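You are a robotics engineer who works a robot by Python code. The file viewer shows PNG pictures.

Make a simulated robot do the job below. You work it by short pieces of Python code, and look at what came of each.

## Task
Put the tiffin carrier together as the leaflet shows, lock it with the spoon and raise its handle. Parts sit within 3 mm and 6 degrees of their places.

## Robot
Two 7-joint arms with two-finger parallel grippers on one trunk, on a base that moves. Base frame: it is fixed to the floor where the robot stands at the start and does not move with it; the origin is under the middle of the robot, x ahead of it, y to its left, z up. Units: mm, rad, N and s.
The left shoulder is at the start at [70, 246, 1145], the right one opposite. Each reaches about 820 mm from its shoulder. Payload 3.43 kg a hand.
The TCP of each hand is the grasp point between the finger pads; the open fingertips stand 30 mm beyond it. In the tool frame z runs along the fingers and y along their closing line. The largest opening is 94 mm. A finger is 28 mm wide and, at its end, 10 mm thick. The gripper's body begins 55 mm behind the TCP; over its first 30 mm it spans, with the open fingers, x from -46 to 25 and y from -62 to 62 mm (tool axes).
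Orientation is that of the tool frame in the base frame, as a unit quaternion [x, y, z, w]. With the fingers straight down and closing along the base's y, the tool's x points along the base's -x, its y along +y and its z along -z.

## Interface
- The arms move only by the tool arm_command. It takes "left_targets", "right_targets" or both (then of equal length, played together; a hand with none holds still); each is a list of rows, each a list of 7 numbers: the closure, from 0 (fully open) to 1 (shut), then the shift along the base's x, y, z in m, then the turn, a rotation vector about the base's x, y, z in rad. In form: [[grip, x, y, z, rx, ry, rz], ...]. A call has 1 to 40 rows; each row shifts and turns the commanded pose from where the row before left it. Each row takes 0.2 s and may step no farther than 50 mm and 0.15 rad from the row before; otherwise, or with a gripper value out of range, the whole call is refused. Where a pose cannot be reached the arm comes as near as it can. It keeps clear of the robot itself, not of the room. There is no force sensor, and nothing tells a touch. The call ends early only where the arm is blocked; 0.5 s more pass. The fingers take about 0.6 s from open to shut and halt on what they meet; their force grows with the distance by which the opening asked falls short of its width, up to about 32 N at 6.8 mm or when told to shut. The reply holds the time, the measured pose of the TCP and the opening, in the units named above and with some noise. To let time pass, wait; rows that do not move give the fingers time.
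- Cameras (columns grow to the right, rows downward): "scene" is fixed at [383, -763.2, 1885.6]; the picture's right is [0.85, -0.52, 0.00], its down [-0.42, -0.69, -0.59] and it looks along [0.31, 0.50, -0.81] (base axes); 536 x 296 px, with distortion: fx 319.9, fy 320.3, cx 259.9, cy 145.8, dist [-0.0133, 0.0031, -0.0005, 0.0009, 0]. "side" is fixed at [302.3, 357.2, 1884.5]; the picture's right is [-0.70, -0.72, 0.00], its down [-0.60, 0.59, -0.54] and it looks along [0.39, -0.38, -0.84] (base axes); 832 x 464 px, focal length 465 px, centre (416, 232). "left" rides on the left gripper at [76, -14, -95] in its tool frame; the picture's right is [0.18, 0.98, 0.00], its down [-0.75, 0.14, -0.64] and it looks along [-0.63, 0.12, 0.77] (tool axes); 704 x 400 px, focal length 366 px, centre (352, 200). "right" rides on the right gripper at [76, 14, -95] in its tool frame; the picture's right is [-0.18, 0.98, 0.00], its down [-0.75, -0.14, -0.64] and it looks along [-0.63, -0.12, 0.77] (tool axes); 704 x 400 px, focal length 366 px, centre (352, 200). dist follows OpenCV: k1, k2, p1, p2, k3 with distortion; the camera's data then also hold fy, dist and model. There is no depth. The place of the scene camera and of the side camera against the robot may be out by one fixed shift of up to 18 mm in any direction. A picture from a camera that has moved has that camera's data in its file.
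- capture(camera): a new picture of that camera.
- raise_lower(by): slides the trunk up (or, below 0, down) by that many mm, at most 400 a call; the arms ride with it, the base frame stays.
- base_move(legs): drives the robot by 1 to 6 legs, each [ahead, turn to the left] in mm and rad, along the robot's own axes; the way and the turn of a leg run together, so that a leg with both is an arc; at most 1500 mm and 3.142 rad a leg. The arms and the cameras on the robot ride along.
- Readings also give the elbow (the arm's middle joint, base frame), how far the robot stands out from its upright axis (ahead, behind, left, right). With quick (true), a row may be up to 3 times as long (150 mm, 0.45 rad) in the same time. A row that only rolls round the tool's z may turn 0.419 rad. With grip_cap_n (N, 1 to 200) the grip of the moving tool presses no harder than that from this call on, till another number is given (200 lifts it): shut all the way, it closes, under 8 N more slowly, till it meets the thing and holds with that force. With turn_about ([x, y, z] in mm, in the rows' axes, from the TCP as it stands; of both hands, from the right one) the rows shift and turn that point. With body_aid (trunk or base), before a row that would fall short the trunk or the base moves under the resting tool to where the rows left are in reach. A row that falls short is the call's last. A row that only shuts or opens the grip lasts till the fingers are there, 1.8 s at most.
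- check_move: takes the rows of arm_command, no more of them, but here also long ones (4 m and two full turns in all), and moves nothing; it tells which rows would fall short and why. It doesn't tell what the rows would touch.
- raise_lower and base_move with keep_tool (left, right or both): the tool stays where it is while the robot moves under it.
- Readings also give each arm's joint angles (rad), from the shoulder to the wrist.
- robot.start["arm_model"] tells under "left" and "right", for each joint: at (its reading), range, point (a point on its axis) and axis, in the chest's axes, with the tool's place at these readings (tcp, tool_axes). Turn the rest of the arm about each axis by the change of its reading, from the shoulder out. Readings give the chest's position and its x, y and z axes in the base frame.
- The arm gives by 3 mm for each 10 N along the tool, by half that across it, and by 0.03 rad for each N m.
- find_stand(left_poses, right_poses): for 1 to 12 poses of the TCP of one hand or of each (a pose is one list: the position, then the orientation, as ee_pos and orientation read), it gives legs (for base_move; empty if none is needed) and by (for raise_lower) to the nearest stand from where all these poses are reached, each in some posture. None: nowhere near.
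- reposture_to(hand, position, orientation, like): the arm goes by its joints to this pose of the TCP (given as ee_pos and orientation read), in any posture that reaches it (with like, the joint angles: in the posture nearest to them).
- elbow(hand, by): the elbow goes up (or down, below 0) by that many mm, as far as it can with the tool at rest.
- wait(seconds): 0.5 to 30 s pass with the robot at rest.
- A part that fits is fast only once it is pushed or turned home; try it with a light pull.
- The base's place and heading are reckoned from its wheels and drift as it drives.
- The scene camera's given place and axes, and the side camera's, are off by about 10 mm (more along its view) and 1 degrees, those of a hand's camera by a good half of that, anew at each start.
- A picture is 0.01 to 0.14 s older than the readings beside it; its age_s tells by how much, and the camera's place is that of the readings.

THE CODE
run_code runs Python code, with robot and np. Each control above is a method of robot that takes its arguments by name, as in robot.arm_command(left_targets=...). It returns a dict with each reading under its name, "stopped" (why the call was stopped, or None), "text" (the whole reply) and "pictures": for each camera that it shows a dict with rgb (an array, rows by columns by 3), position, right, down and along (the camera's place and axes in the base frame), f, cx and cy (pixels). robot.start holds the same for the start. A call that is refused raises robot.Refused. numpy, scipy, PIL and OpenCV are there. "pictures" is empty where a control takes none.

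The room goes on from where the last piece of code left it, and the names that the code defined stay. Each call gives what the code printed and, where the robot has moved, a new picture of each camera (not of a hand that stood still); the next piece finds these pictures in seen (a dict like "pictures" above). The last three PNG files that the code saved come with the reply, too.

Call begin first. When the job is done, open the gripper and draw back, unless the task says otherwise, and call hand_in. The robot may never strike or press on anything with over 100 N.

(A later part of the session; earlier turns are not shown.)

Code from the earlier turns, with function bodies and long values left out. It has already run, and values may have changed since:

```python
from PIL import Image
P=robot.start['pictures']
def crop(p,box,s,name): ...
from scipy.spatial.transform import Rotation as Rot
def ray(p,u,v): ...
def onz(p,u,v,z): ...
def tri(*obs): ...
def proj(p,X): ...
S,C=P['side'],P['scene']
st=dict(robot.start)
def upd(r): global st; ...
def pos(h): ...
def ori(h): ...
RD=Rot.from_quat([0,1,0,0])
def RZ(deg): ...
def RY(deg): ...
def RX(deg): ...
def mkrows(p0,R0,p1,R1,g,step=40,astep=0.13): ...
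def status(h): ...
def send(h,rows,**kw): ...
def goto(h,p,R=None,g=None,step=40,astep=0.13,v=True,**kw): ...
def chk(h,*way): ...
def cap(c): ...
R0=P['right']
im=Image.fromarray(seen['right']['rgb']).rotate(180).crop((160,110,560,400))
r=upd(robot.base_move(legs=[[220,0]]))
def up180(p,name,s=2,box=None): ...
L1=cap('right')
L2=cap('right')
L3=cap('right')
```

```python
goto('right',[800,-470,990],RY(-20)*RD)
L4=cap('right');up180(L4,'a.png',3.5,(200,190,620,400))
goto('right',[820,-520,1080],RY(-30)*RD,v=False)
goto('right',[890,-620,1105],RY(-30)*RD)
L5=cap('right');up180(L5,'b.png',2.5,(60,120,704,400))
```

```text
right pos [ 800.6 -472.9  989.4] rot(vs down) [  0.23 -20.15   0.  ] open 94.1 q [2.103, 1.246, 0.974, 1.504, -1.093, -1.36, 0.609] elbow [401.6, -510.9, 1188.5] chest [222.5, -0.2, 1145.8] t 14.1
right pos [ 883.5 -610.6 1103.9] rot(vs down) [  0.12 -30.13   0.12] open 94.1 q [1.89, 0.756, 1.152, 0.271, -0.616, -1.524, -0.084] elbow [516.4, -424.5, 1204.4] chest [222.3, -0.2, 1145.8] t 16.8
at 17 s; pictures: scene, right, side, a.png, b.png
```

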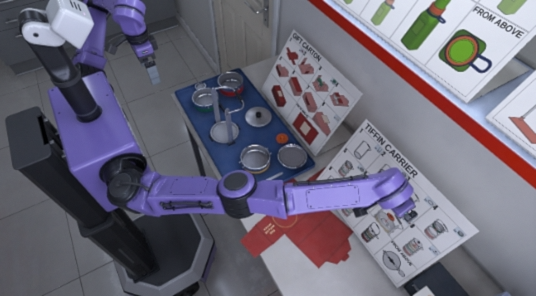

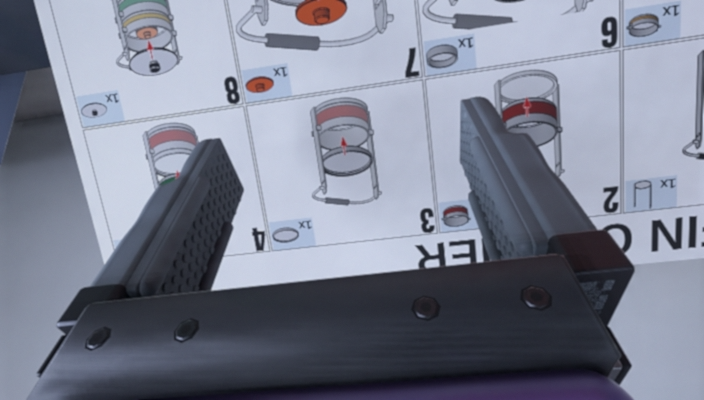

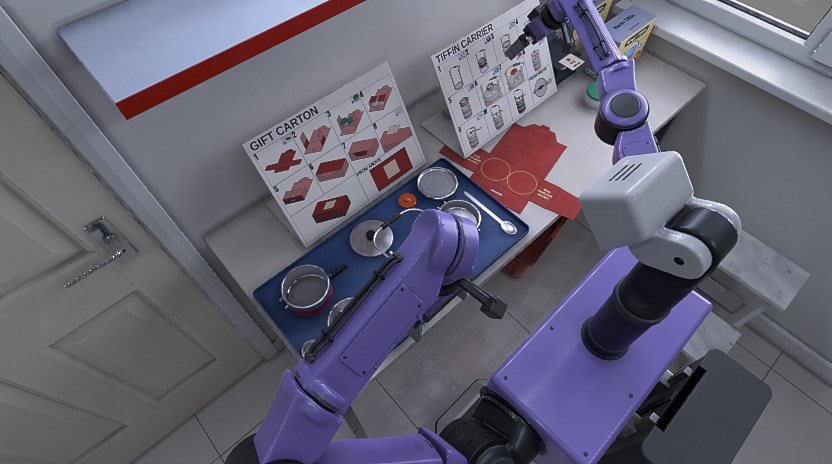

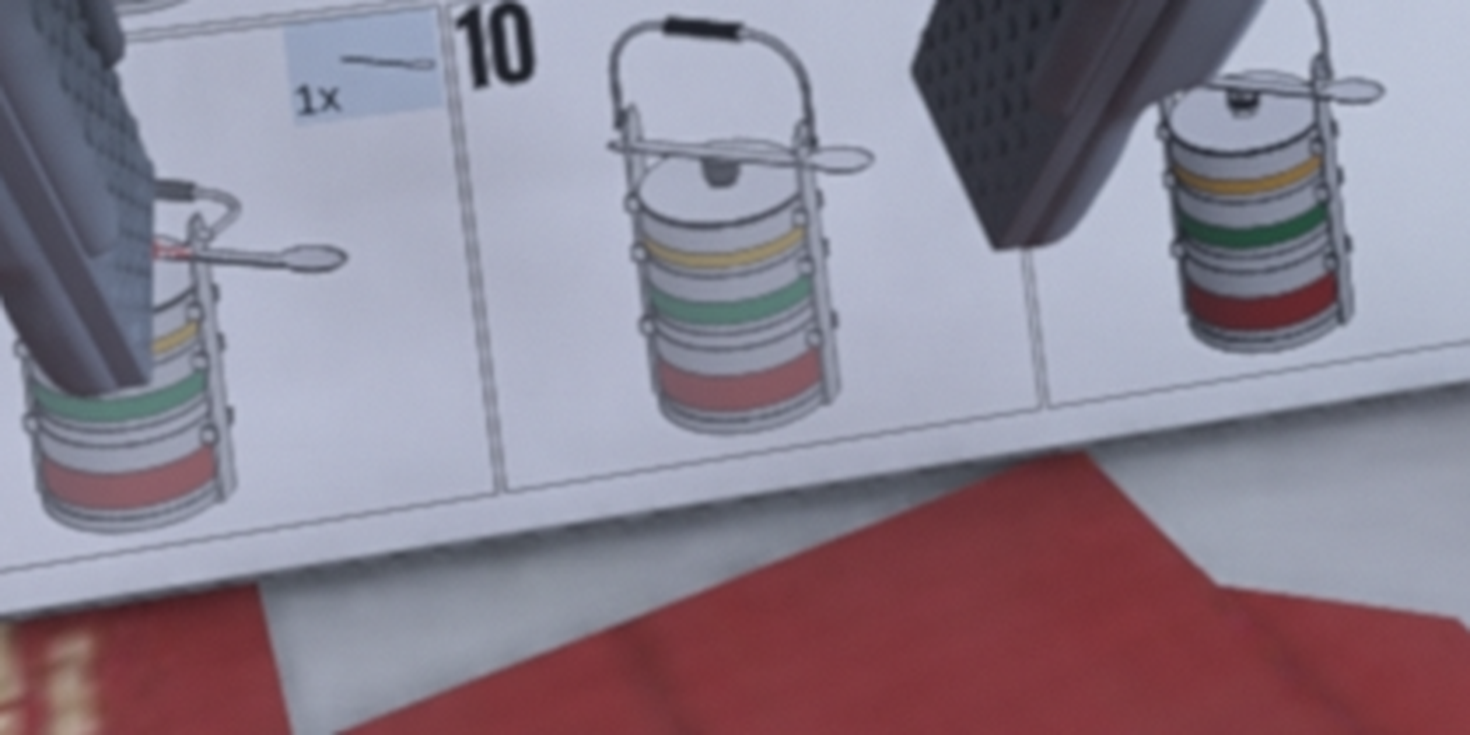

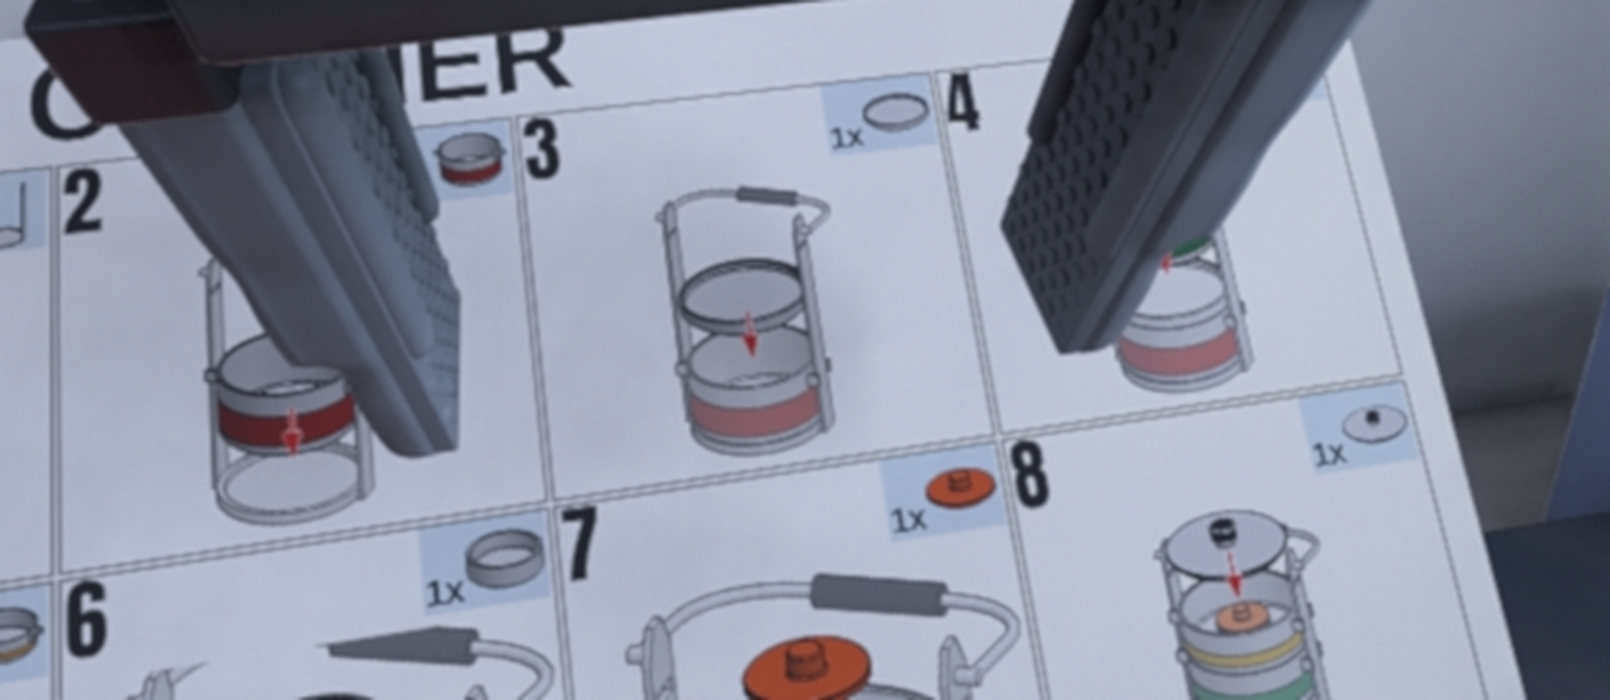

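```python
V={}
def snap(h,name,save=None,s=2):
    p=cap(h); p=dict(p); p['tcp']=pos(h); p['R']=ori(h); p['hand']=h; p['open']=st[h+'_opening']; V[name]=p
    if save: up180(p,save,s,(0,120,704,400))
    return p
goto('right',[700,-450,1150],RY(-5)*RD,v=False)
goto('right',[680,-260,1090],RD)
snap('right','r1','a.png')
goto('right',[790,-230,1050],RD)
snap('right','r2','b.png')
goto('left',[600,200,1180],RD,v=False)
goto('left',[730,210,1100],RD)
snap('left','l1','c.png')
```

```text
right pos [ 679.7 -255.7 1089.2] rot(vs down) [ 0.23  0.11 -0.34] open 94.1 q [2.466, 0.97, 0.916, 1.915, -0.492, -1.874, 1.381] elbow [421.1, -470.6, 1274.7] chest [222.9, 0.3, 1144.3] t 20.9
right pos [ 786.3 -229.1 1051.9] rot(vs down) [-0.11  0.    0.23] open 94.1 q [2.176, 0.665, 0.984, 1.466, -0.543, -1.758, 1.173] elbow [503.3, -403.3, 1267.0] chest [223.5, 0.4, 1142.0] t 22.1
left pos [ 729.2  211.6 1100. ] rot(vs down) [ 0.11 -0.11  0.11] open 94.0 q [2.091, 0.815, 1.325, 1.676, 1.236, 2.059, -3.0] elbow [484.5, 438.8, 1246.6] chest [223.4, 0.6, 1142.5] t 25.0
at 25 s; pictures: scene, right, left, side, a.png, b.png, c.png
```

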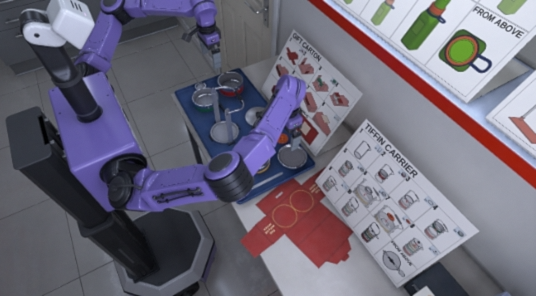

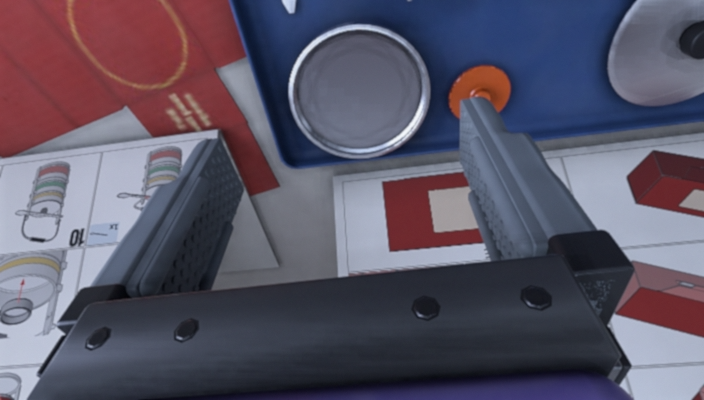

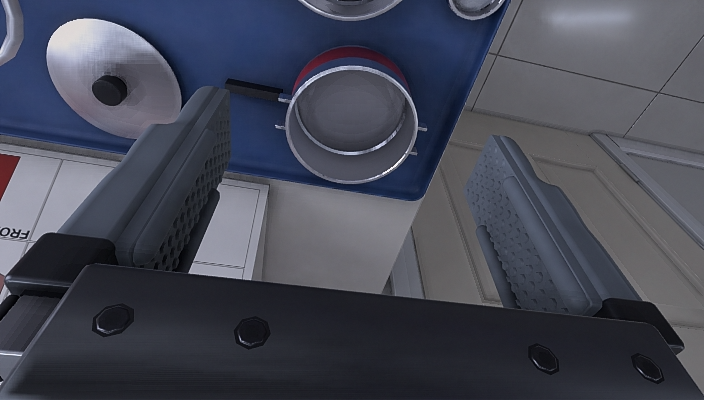

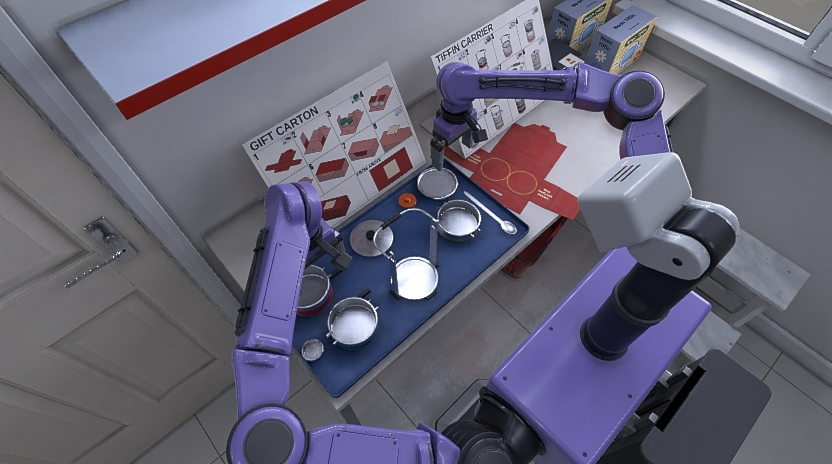

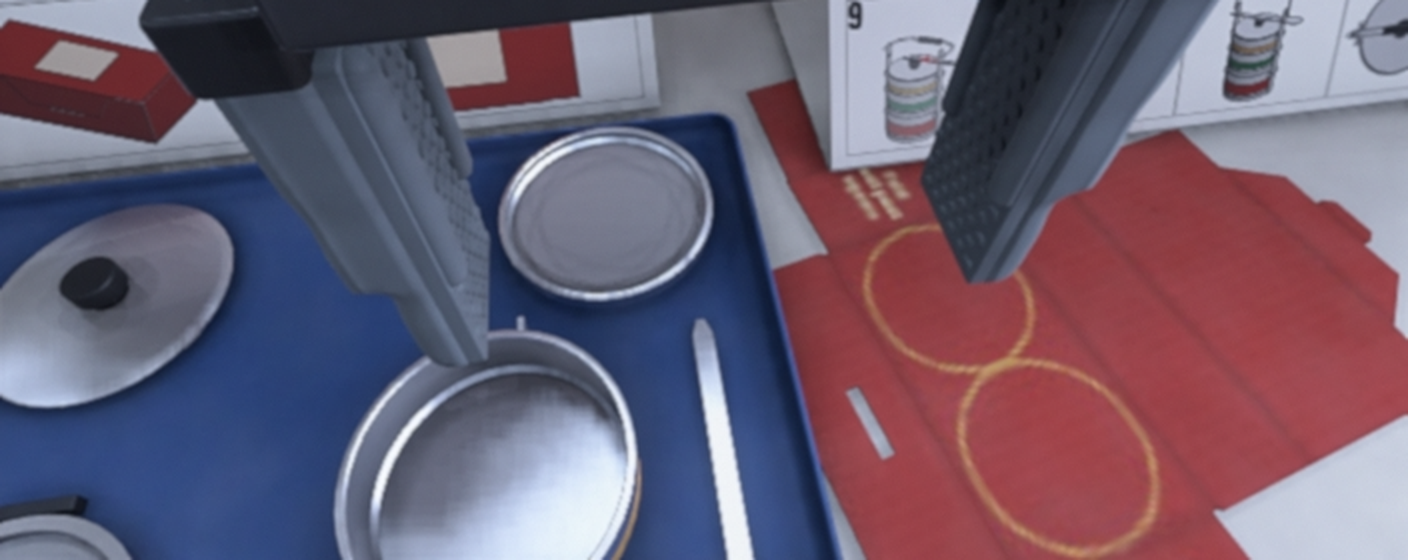

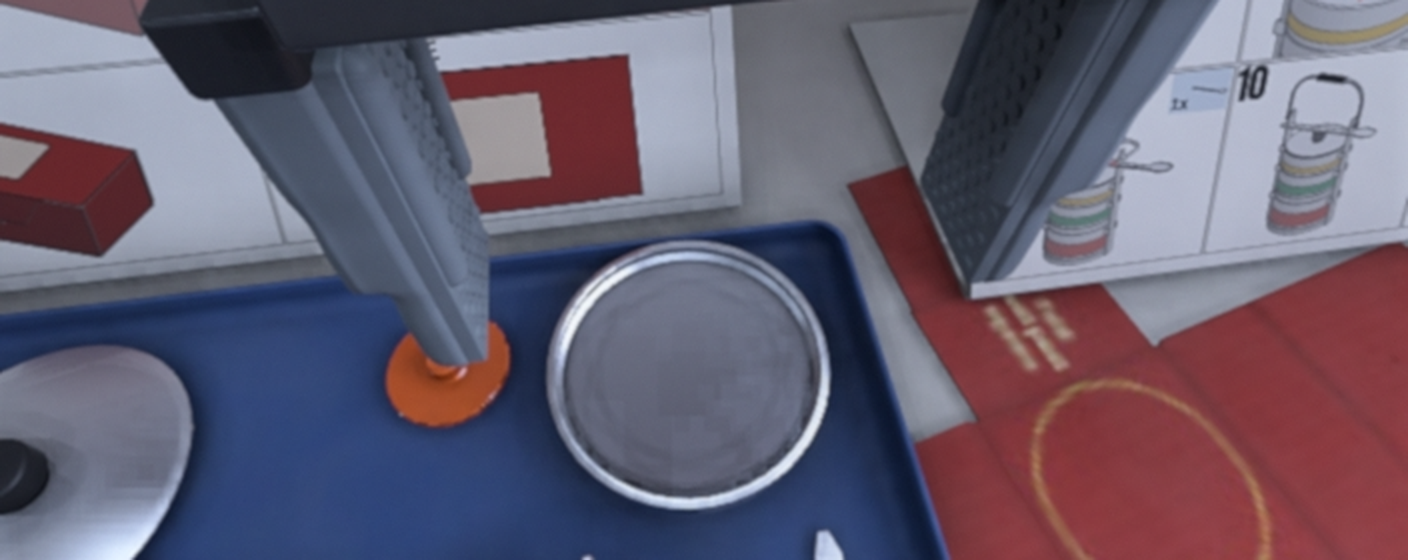

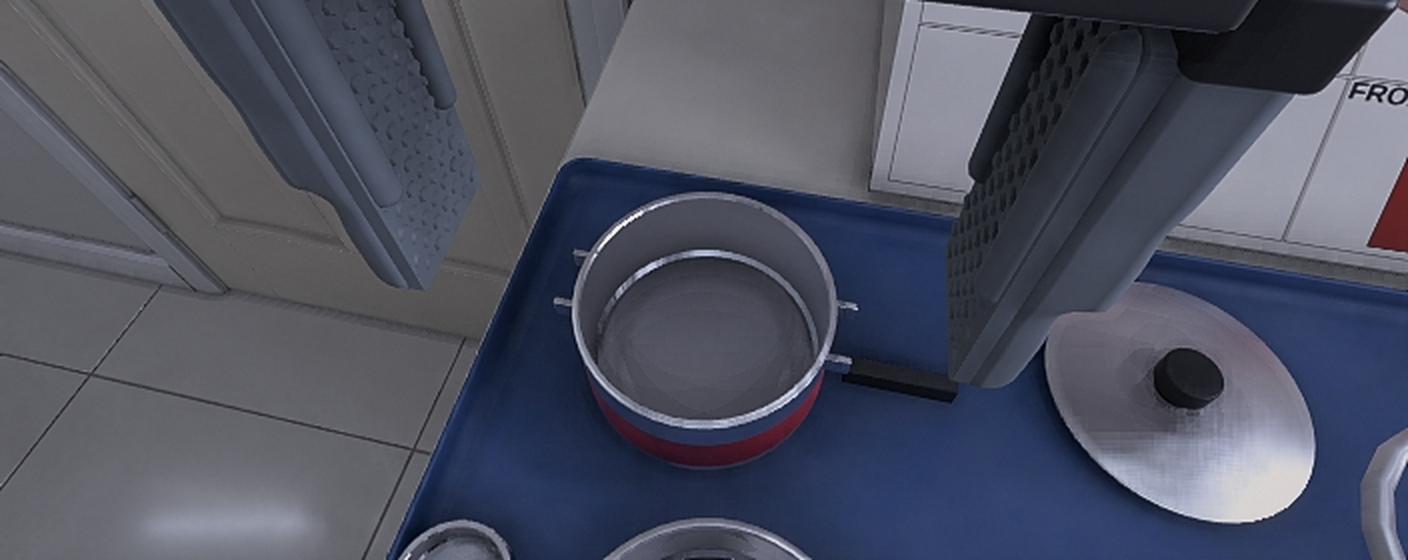

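```python
goto('left',[630,220,1080],RD)
snap('left','l2','a.png')
goto('right',[600,-230,1070],RD)
snap('right','r3','b.png')
goto('left',[540,200,1130],RD,v=False)
goto('left',[520,20,1130],RD)
snap('left','l3'); up180(V['l3'],'c.png',2)
```

```text
left pos [ 630.1  219.7 1080.3] rot(vs down) [ 0.   -0.11 -0.34] open 94.0 q [2.145, 1.072, 1.34, 2.103, 1.25, 2.056, -2.824] elbow [433.1, 487.5, 1227.1] chest [223.9, 0.5, 1142.5] t 26.2
right pos [ 602.  -230.2 1069.3] rot(vs down) [ 0.   -0.11  0.11] open 94.1 q [2.578, 1.094, 0.883, 2.232, -0.52, -1.841, 1.553] elbow [390.1, -495.7, 1259.5] chest [222.3, -0.1, 1141.3] t 27.9
left pos [ 517.6   24.3 1129.1] rot(vs down) [0.   0.   0.11] open 94.0 q [2.145, 0.49, 1.644, 2.103, 1.545, 1.955, -2.136] elbow [515.1, 355.9, 1293.7] chest [223.5, 0.8, 1143.1] t 30.7
at 31 s; pictures: scene, right, left, side, a.png, b.png, c.png
```

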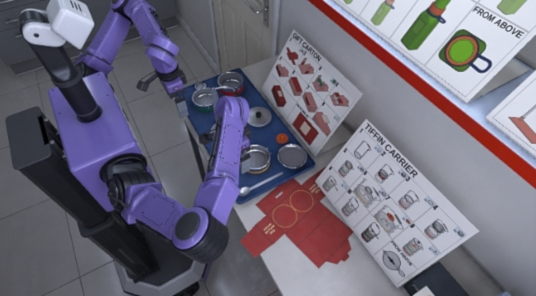

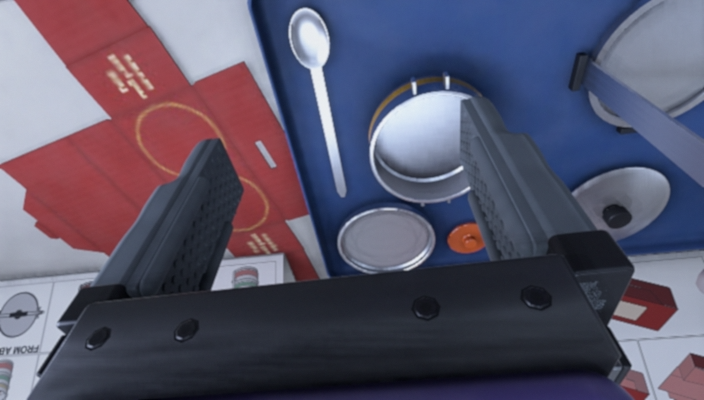

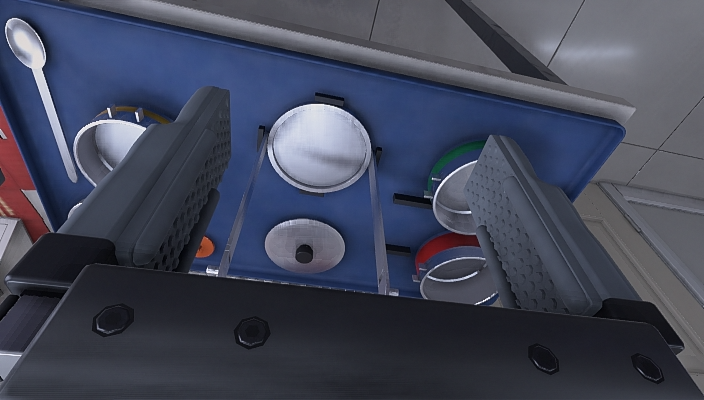

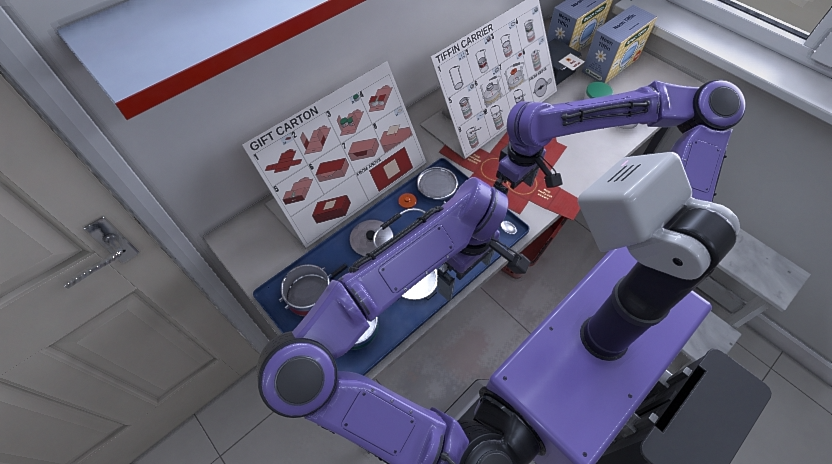

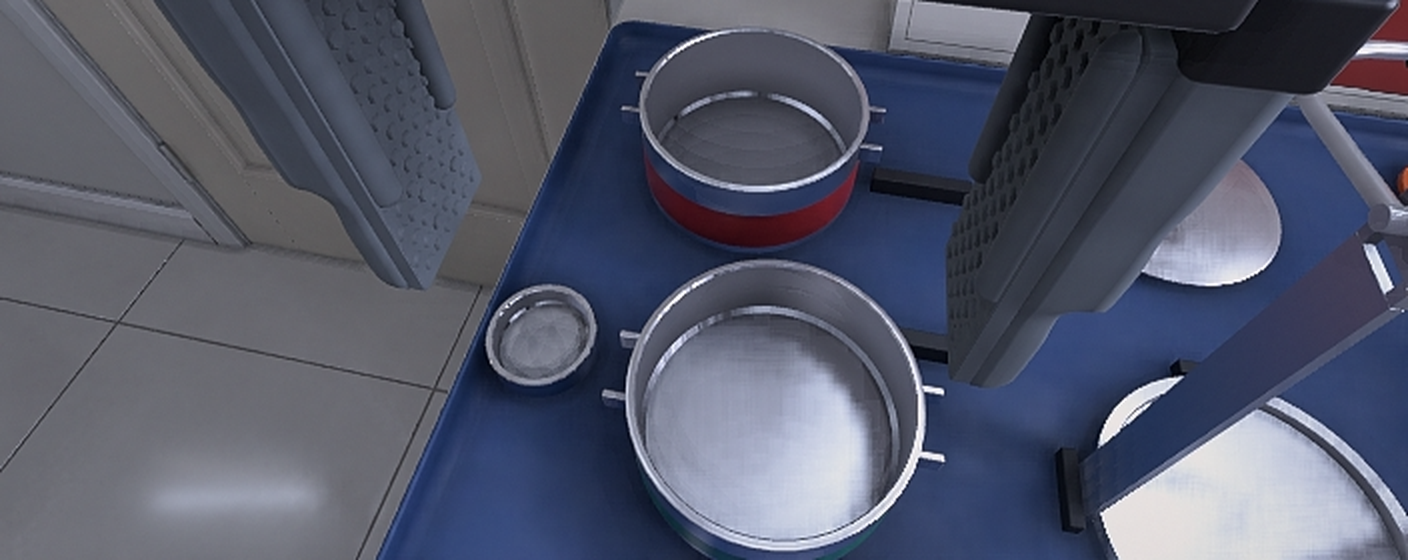

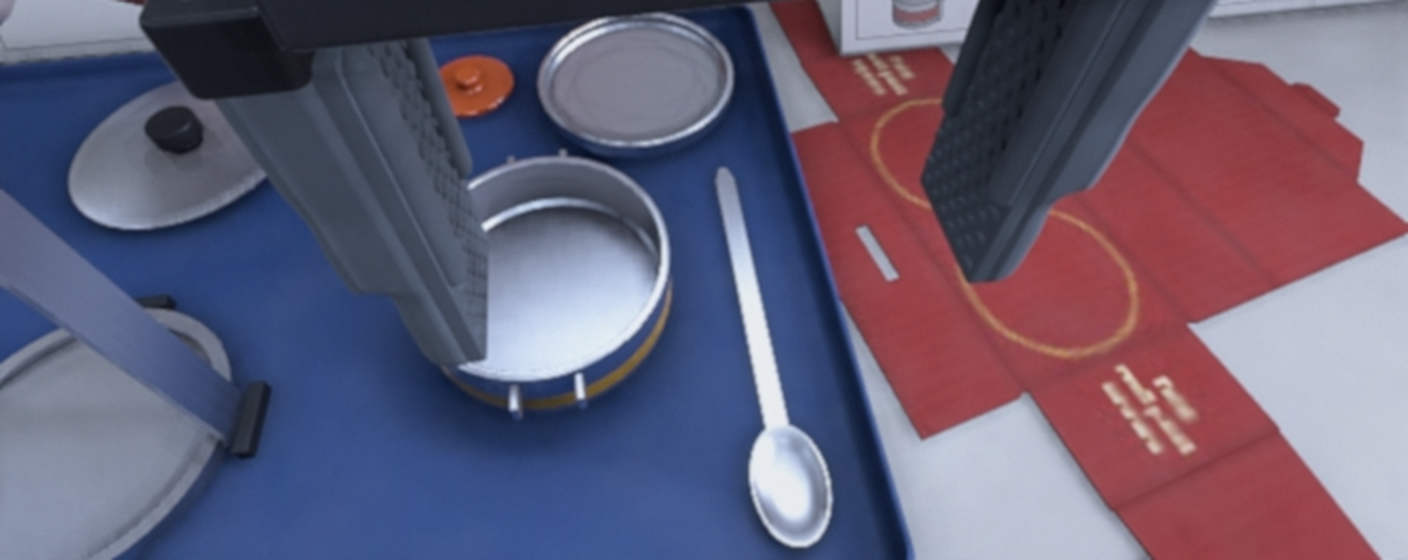

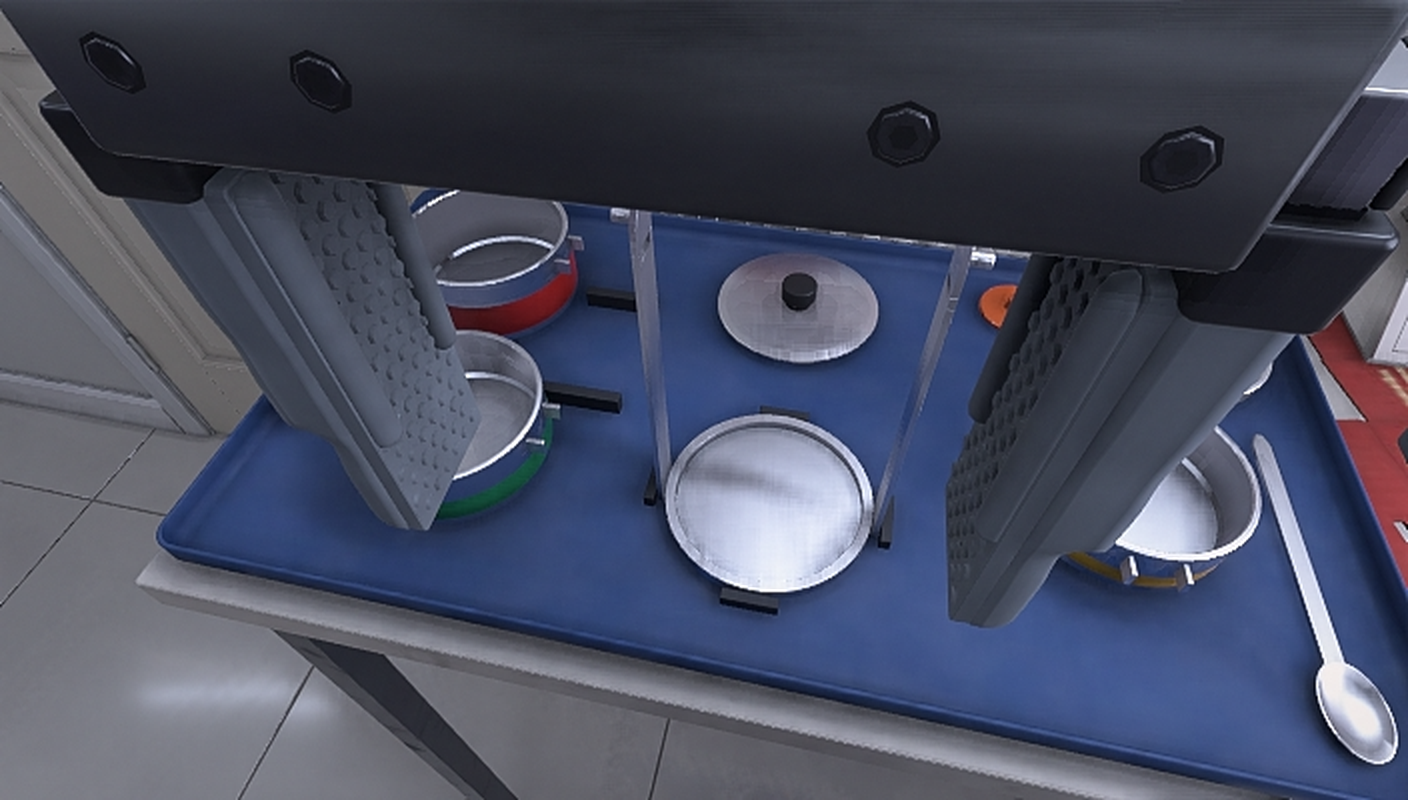

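```python
from scipy.optimize import least_squares
AM=robot.start['arm_model']
def fk(h,q,chest=None):
    m=AM[h]; Rr=np.eye(3); t=np.zeros(3); pts=[]
    for i in range(7):
        a=np.array(m['axis'][i]);a=a/np.linalg.norm(a);p=np.array(m['point'][i])
        pts.append(Rr@p+t)
        Ri=Rot.from_rotvec(a*(q[i]-m['at'][i])).as_matrix()
        t=t+Rr@(p-Ri@p); Rr=Rr@Ri
    c=np.array(st['chest position'] if chest is None else chest); A=np.array(st['chest axes']).T
    return c+A@(Rr@np.array(m['tcp'])+t), Rot.from_matrix(A@Rr@np.array(m['tool_axes']).T), np.array([c+A@p for p in pts])
for h in ('left','right'):
    p,R,pts=fk(h,st[h+'_joint angles']);print(p,pos(h),np.degrees((R*ori(h).inv()).as_rotvec()));print(pts)
def ik(h,p,R,q0,w=0.5,chest=None):
    lo,hi=np.array(AM[h]['range']).T; q0=np.clip(q0,lo+1e-3,hi-1e-3)
    def f(q):
        a,b,_=fk(h,q,chest); return np.r_[a-p,300*(b*R.inv()).as_rotvec(),w*(q-q0)]
    s=least_squares(f,q0,bounds=(lo,hi)); return s.x,np.linalg.norm(s.fun[:6])
rng=np.random.default_rng(0)
def iks(h,p,R,n=25):
    lo,hi=np.array(AM[h]['range']).T;out=[]
    for i in range(n):
        q0=rng.uniform(lo,hi);q0[:4]=np.array(st[h+'_joint angles'][:4])+rng.normal(0,.2,4)
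        q,e=ik(h,np.array(p,float),R,q0)
        if e<1: out.append(q)
    out.sort(key=lambda q:(round(q[5]),q[4]))
    for q in out: print(q,fk(h,q)[2][3],'margin',round(float(np.min(np.minimum(q-lo,hi-q))),2))
iks('left',[627,0,1050],RZ(-90)*RD,14)
print();iks('right',[627,0,1050],RZ(90)*RD,14)
```

```text
[ 518.72   23.45 1128.12] [ 517.6   24.3 1129.1] [0.06 0.07 0.14]
[[ 293.01  177.95 1143.13]
 [ 292.86  247.25 1143.1 ]
 [ 357.14  288.27 1184.7 ]
 [ 517.61  357.92 1291.2 ]
 [ 534.56  250.02 1311.34]
 [ 519.02   23.24 1318.12]
 [ 518.95   23.26 1263.12]]
[ 602.68 -230.11 1068.99] [ 600.9 -229.5 1069. ] [ 0.   -0.09  0.06]
[[ 293.79 -176.15 1143.27]
 [ 293.94 -245.35 1143.3 ]
 [ 315.47 -322.41 1176.95]
 [ 392.46 -491.85 1262.61]
 [ 474.83 -417.69 1270.61]
 [ 602.46 -229.78 1258.99]
 [ 602.56 -229.83 1203.99]]
[ 1.32  0.25  2.08  1.84 -0.41 -2.86  1.22] [ 574.45  293.74 1086.17] margin 0.0
[ 2.21  0.32  1.23  1.84 -0.53 -1.59  0.23] [ 525.88  313.57 1304.33] margin 0.67
[ 2.97 -0.35  0.52  1.84  0.56 -1.15 -0.81] [ 364.74  133.88 1401.31] margin 0.0
[2.32 0.28 1.12 1.84 1.82 1.48 2.42] [ 509.89  301.77 1329.16] margin 0.59
[2.45 0.21 1.   1.84 2.   1.37 2.37] [ 489.67  284.29 1354.26] margin 0.52
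[ 2.8  -0.11  0.67  1.84  2.67  1.14  2.02] [ 411.24  197.96 1404.35] margin 0.17
[1.99 0.37 1.44 1.84 1.39 1.81 2.43] [ 550.    326.5  1253.98] margin 0.58
[2.16 0.34 1.27 1.84 1.6  1.64 2.44] [ 532.19  317.71 1292.94] margin 0.56
[1.32 0.25 2.08 1.84 0.14 2.86 1.77] [ 574.44  293.77 1086.18] margin 0.0

[ 2.47  0.21  0.97  1.85 -0.35 -1.35 -0.02] [ 485.68 -280.23 1359.46] margin 0.49
[ 2.52  0.18  0.93  1.85 -0.3  -1.31 -0.08] [ 477.36 -272.19 1367.67] margin 0.45
[ 2.76 -0.05  0.7   1.85  0.07 -1.15 -0.44] [ 421.38 -209.96 1402.55] margin 0.2
[2.45 0.22 1.   1.85 1.99 1.37 2.37] [ 490.76 -284.86 1354.03] margin 0.52
[ 2.75 -0.04  0.72  1.85  2.55  1.15  2.1 ] [ 425.24 -214.54 1401.21] margin 0.22
[1.54 0.35 1.87 1.85 0.74 2.36 2.19] [ 575.89 -317.51 1143.67] margin 0.5
[1.57 0.36 1.84 1.85 0.8  2.31 2.22] [ 575.14 -319.85 1152.18] margin 0.55
[2.19 0.34 1.25 1.85 1.64 1.61 2.44] [ 529.34 -315.66 1299.33] margin 0.56
[2.2  0.34 1.23 1.85 1.66 1.59 2.44] [ 527.5  -314.45 1302.61] margin 0.56
[1.32 0.26 2.09 1.85 0.14 2.86 1.77] [ 575.15 -293.84 1086.07] margin 0.0
at 31 s; pictures: none, as the robot has not moved
```

```python
goto('left',[510,260,1230],RD)
q,e=ik('left',np.array([520,300,1230.]),RZ(-20)*RD,np.array([2.6,1.0,0.9,2.1,-0.5,-1.85,1.2]));print(q,e)
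r=upd(robot.reposture_to(hand='left',position=[520,300,1230],orientation=list((RZ(-20)*RD).as_quat()),like=list(q)))
print(r['stopped'],status('left'))
```

```text
left pos [ 510.8  235.2 1221.5] rot(vs down) [ 0.11 -0.11 -0.46] open 94.0 q [2.951, 1.1, 1.038, 2.162, 1.546, 2.393, -3.019] elbow [337.0, 492.4, 1290.0] chest [222.5, -0.7, 1140.3] t 32.9
[ 2.97  1.26  1.02  2.1   0.44 -2.81  1.81] 0.008434623737785267
None left pos [ 520.2  299.7 1228.1] rot(vs down) [ -0.35   0.   -20.04] open 94.0 q [2.979, 1.265, 0.997, 2.107, 0.414, -2.78, 1.782] elbow [324.9, 514.1, 1251.8] chest [222.5, -0.3, 1143.0] t 39.0
at 39 s; pictures: scene, left, side
```

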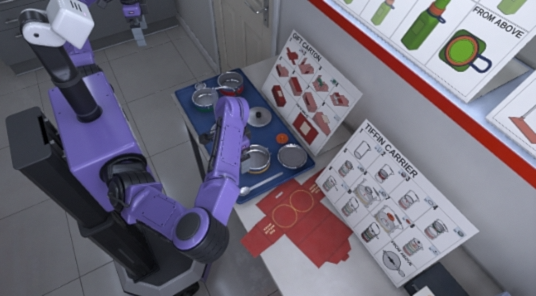

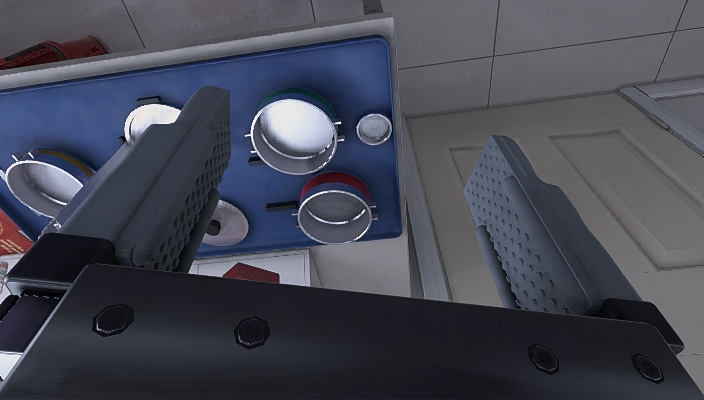

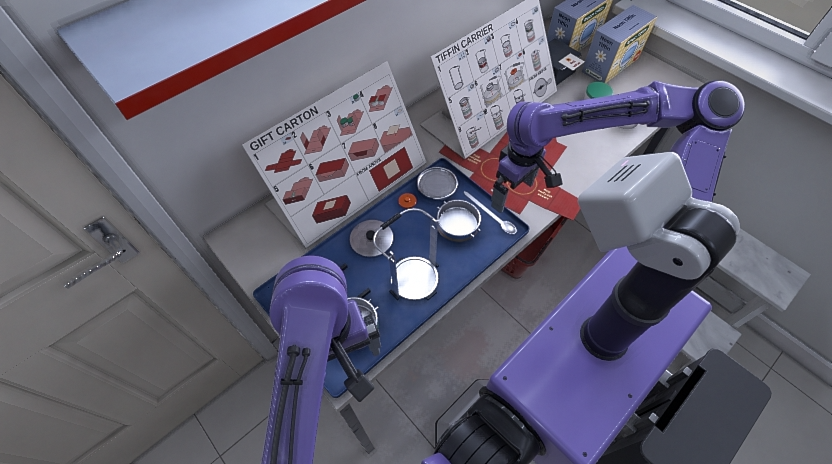

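```python
goto('right',[560,-330,1120],RD,v=False)
def mont(names,fn,cols=2):
    ims=[np.rot90(V[n]['rgb'],2) for n in names]
    while len(ims)%cols: ims.append(np.zeros_like(ims[0]))
    Image.fromarray(np.vstack([np.hstack(ims[i:i+cols]) for i in range(0,len(ims),cols)])).save(fn)
way=[('l4',[620,230,1200],RZ(-45)*RD),('l5',[680,190,1200],RZ(-90)*RD),('l6',[800,170,1220],RZ(-90)*RD),('l7',[830,120,1220],RZ(-50)*RY(-10)*RD),('l8',[820,0,1220],RZ(-10)*RY(-5)*RD),('l9',[600,0,1230],RZ(-10)*RD)]
chk('left',*[(p,R) for n,p,R in way])
for n,p,R in way:
    goto('left',p,R); robot.wait(seconds=0.5); snap('left',n)
mont([w[0] for w in way],'a.png')
```

```text
every row is in reach
left pos [ 619.2  231.5 1200.8] rot(vs down) [  0.35   0.   -44.67] open 94.0 q [2.381, 0.99, 1.384, 1.906, -0.058, -2.424, 1.112] elbow [423.3, 474.2, 1267.6] chest [222.1, -0.3, 1143.0] t 41.6
left pos [ 680.3  189.4 1201.2] rot(vs down) [  0.     0.13 -90.65] open 94.0 q [2.112, 0.778, 1.607, 1.667, -0.127, -2.517, 0.394] elbow [486.7, 427.7, 1259.0] chest [222.6, -0.6, 1142.5] t 44.0
left pos [ 801.4  170.6 1216.9] rot(vs down) [ -0.38   0.13 -89.68] open 94.0 q [2.1, 0.391, 1.468, 0.983, -0.23, -2.491, 0.04] elbow [534.5, 329.1, 1285.2] chest [221.9, 1.4, 1143.4] t 46.1
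left pos [ 830.8  119.4 1222.3] rot(vs down) [ -4.15  -9.6  -50.01] open 94.0 q [2.142, 0.293, 1.37, 0.89, -0.349, -2.128, 0.48] elbow [537.3, 302.9, 1291.4] chest [222.4, -0.1, 1143.8] t 48.5
left pos [ 818.6    0.2 1219.3] rot(vs down) [-0.46 -5.17 -9.76] open 94.0 q [2.142, -0.225, 1.136, 0.368, -0.054, -2.293, 1.243] elbow [534.1, 155.8, 1281.7] chest [222.3, 0.1, 1143.8] t 50.8
left pos [ 598.9   -1.4 1229.1] rot(vs down) [ -0.11   0.34 -10.1 ] open 94.0 q [2.571, 0.278, 1.267, 1.581, 0.033, -1.984, 1.648] elbow [450.6, 299.0, 1379.3] chest [223.1, -0.6, 1141.9] t 53.3
at 54 s; pictures: scene, right, left, side, a.png
```

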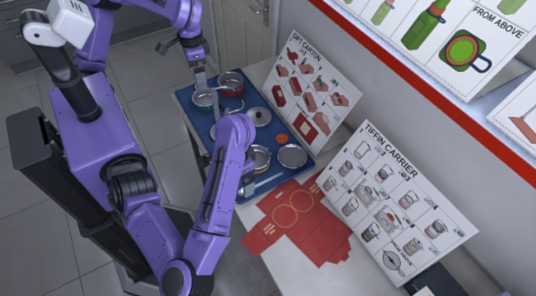

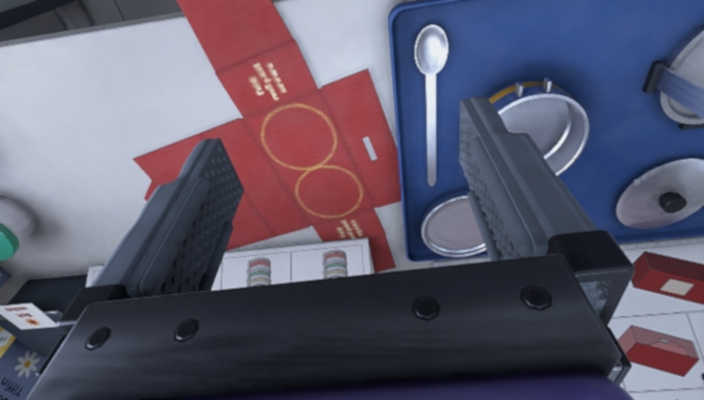

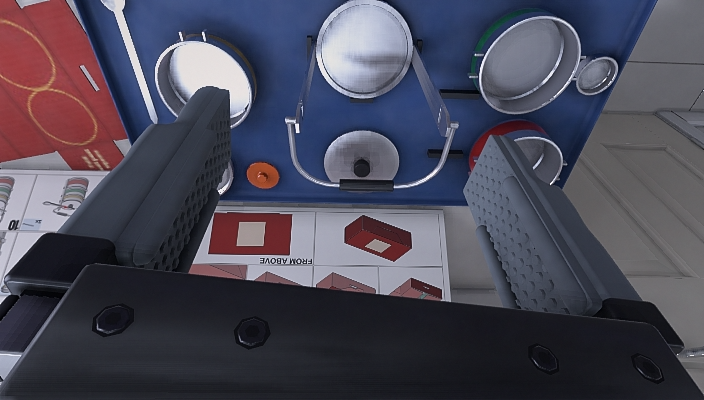

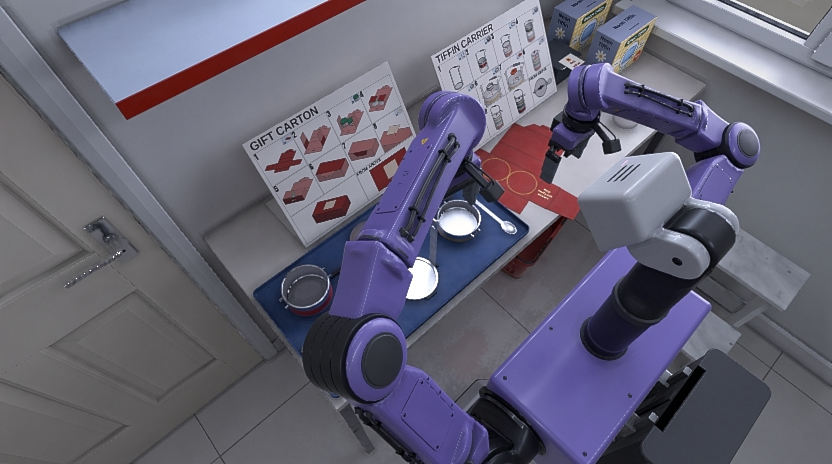

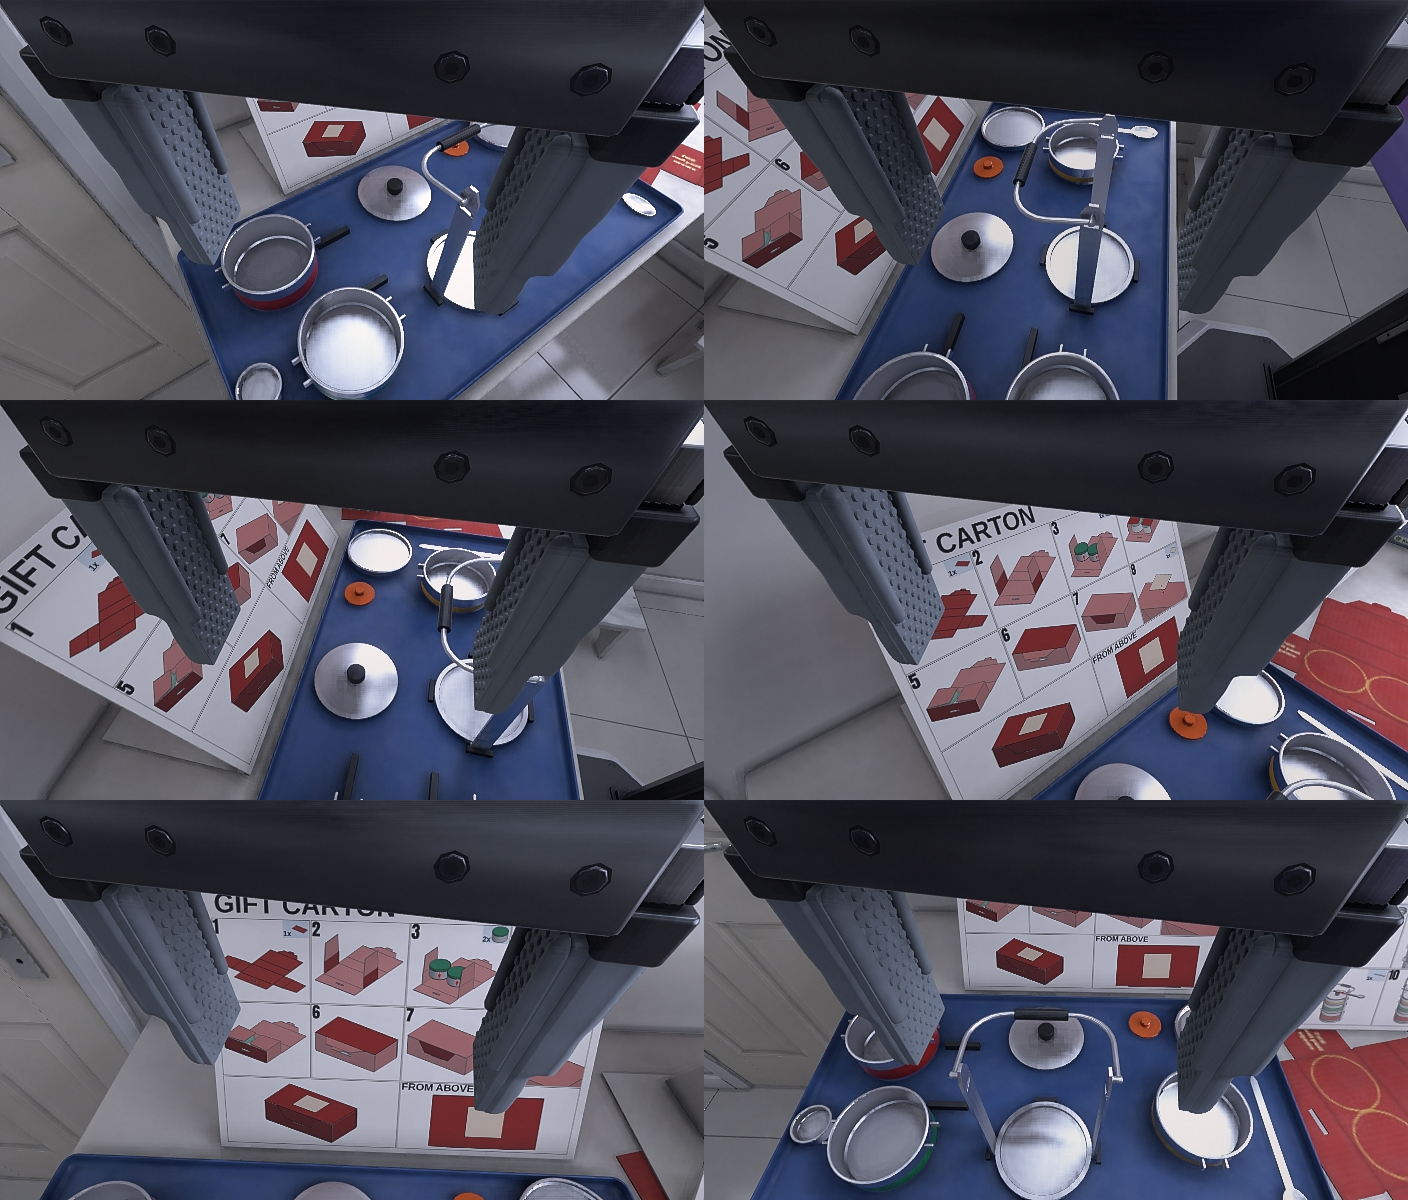

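```python
goto('left',[640,300,1200],RZ(-60)*RD)
goto('right',[560,-280,1200],RZ(10)*RD,v=False)
way=[('r4',[620,-220,1200],RZ(45)*RD),('r5',[680,-190,1200],RZ(90)*RD),('r6',[800,-190,1220],RZ(90)*RD),('r7',[820,-170,1220],RZ(45)*RY(-10)*RD),('r8',[820,-60,1220],RZ(10)*RY(-5)*RD),('r9',[600,-10,1230],RZ(10)*RD)]
chk('right',*[(p,R) for n,p,R in way])
for n,p,R in way:
    goto('right',p,R); robot.wait(seconds=0.5); snap('right',n)
mont([w[0] for w in way],'a.png')
```

```text
left pos [ 639.2  301.3 1201.3] rot(vs down) [  0.12   0.   -60.  ] open 94.0 q [2.433, 1.103, 1.286, 1.822, -0.059, -2.536, 0.723] elbow [397.7, 492.6, 1257.3] chest [223.0, -0.8, 1142.2] t 56.2
every row is in reach
right pos [ 621.6 -221.6 1197.8] rot(vs down) [ 0.12  0.47 44.92] open 94.1 q [2.403, 0.972, 1.347, 1.906, -0.077, -2.37, 1.079] elbow [421.2, -468.8, 1279.4] chest [221.6, 0.2, 1142.8] t 59.1
right pos [ 680.9 -189.4 1199.9] rot(vs down) [ 0.   -0.25 89.84] open 94.1 q [2.112, 0.791, 1.604, 1.677, -0.141, -2.499, 0.394] elbow [486.8, -430.3, 1261.2] chest [221.7, 0.3, 1143.1] t 61.6
right pos [ 800.1 -188.9 1221.9] rot(vs down) [ 0.13 -0.25 90.16] open 94.1 q [2.122, 0.44, 1.447, 1.002, -0.215, -2.501, 0.01] elbow [529.5, -341.0, 1283.1] chest [222.9, -0.7, 1143.0] t 63.6
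right pos [ 818.7 -171.4 1216.7] rot(vs down) [ 4.12 -9.19 45.24] open 94.1 q [2.183, 0.457, 1.321, 1.042, -0.349, -2.112, 0.531] elbow [523.1, -346.8, 1291.7] chest [223.3, -0.3, 1142.8] t 66.1
right pos [ 821.9  -62.1 1221.4] rot(vs down) [ 0.   -4.94  9.76] open 94.1 q [2.222, 0.035, 1.121, 0.703, -0.127, -2.176, 1.196] elbow [531.7, -228.6, 1309.9] chest [223.2, -0.7, 1142.7] t 68.2
right pos [ 598.2   -6.5 1230.8] rot(vs down) [ 0.34 -0.46  9.87] open 94.1 q [2.602, 0.305, 1.239, 1.609, 0.033, -1.963, 1.625] elbow [447.3, -306.0, 1383.6] chest [223.3, -0.5, 1143.2] t 70.5
at 71 s; pictures: scene, right, left, side, a.png
```

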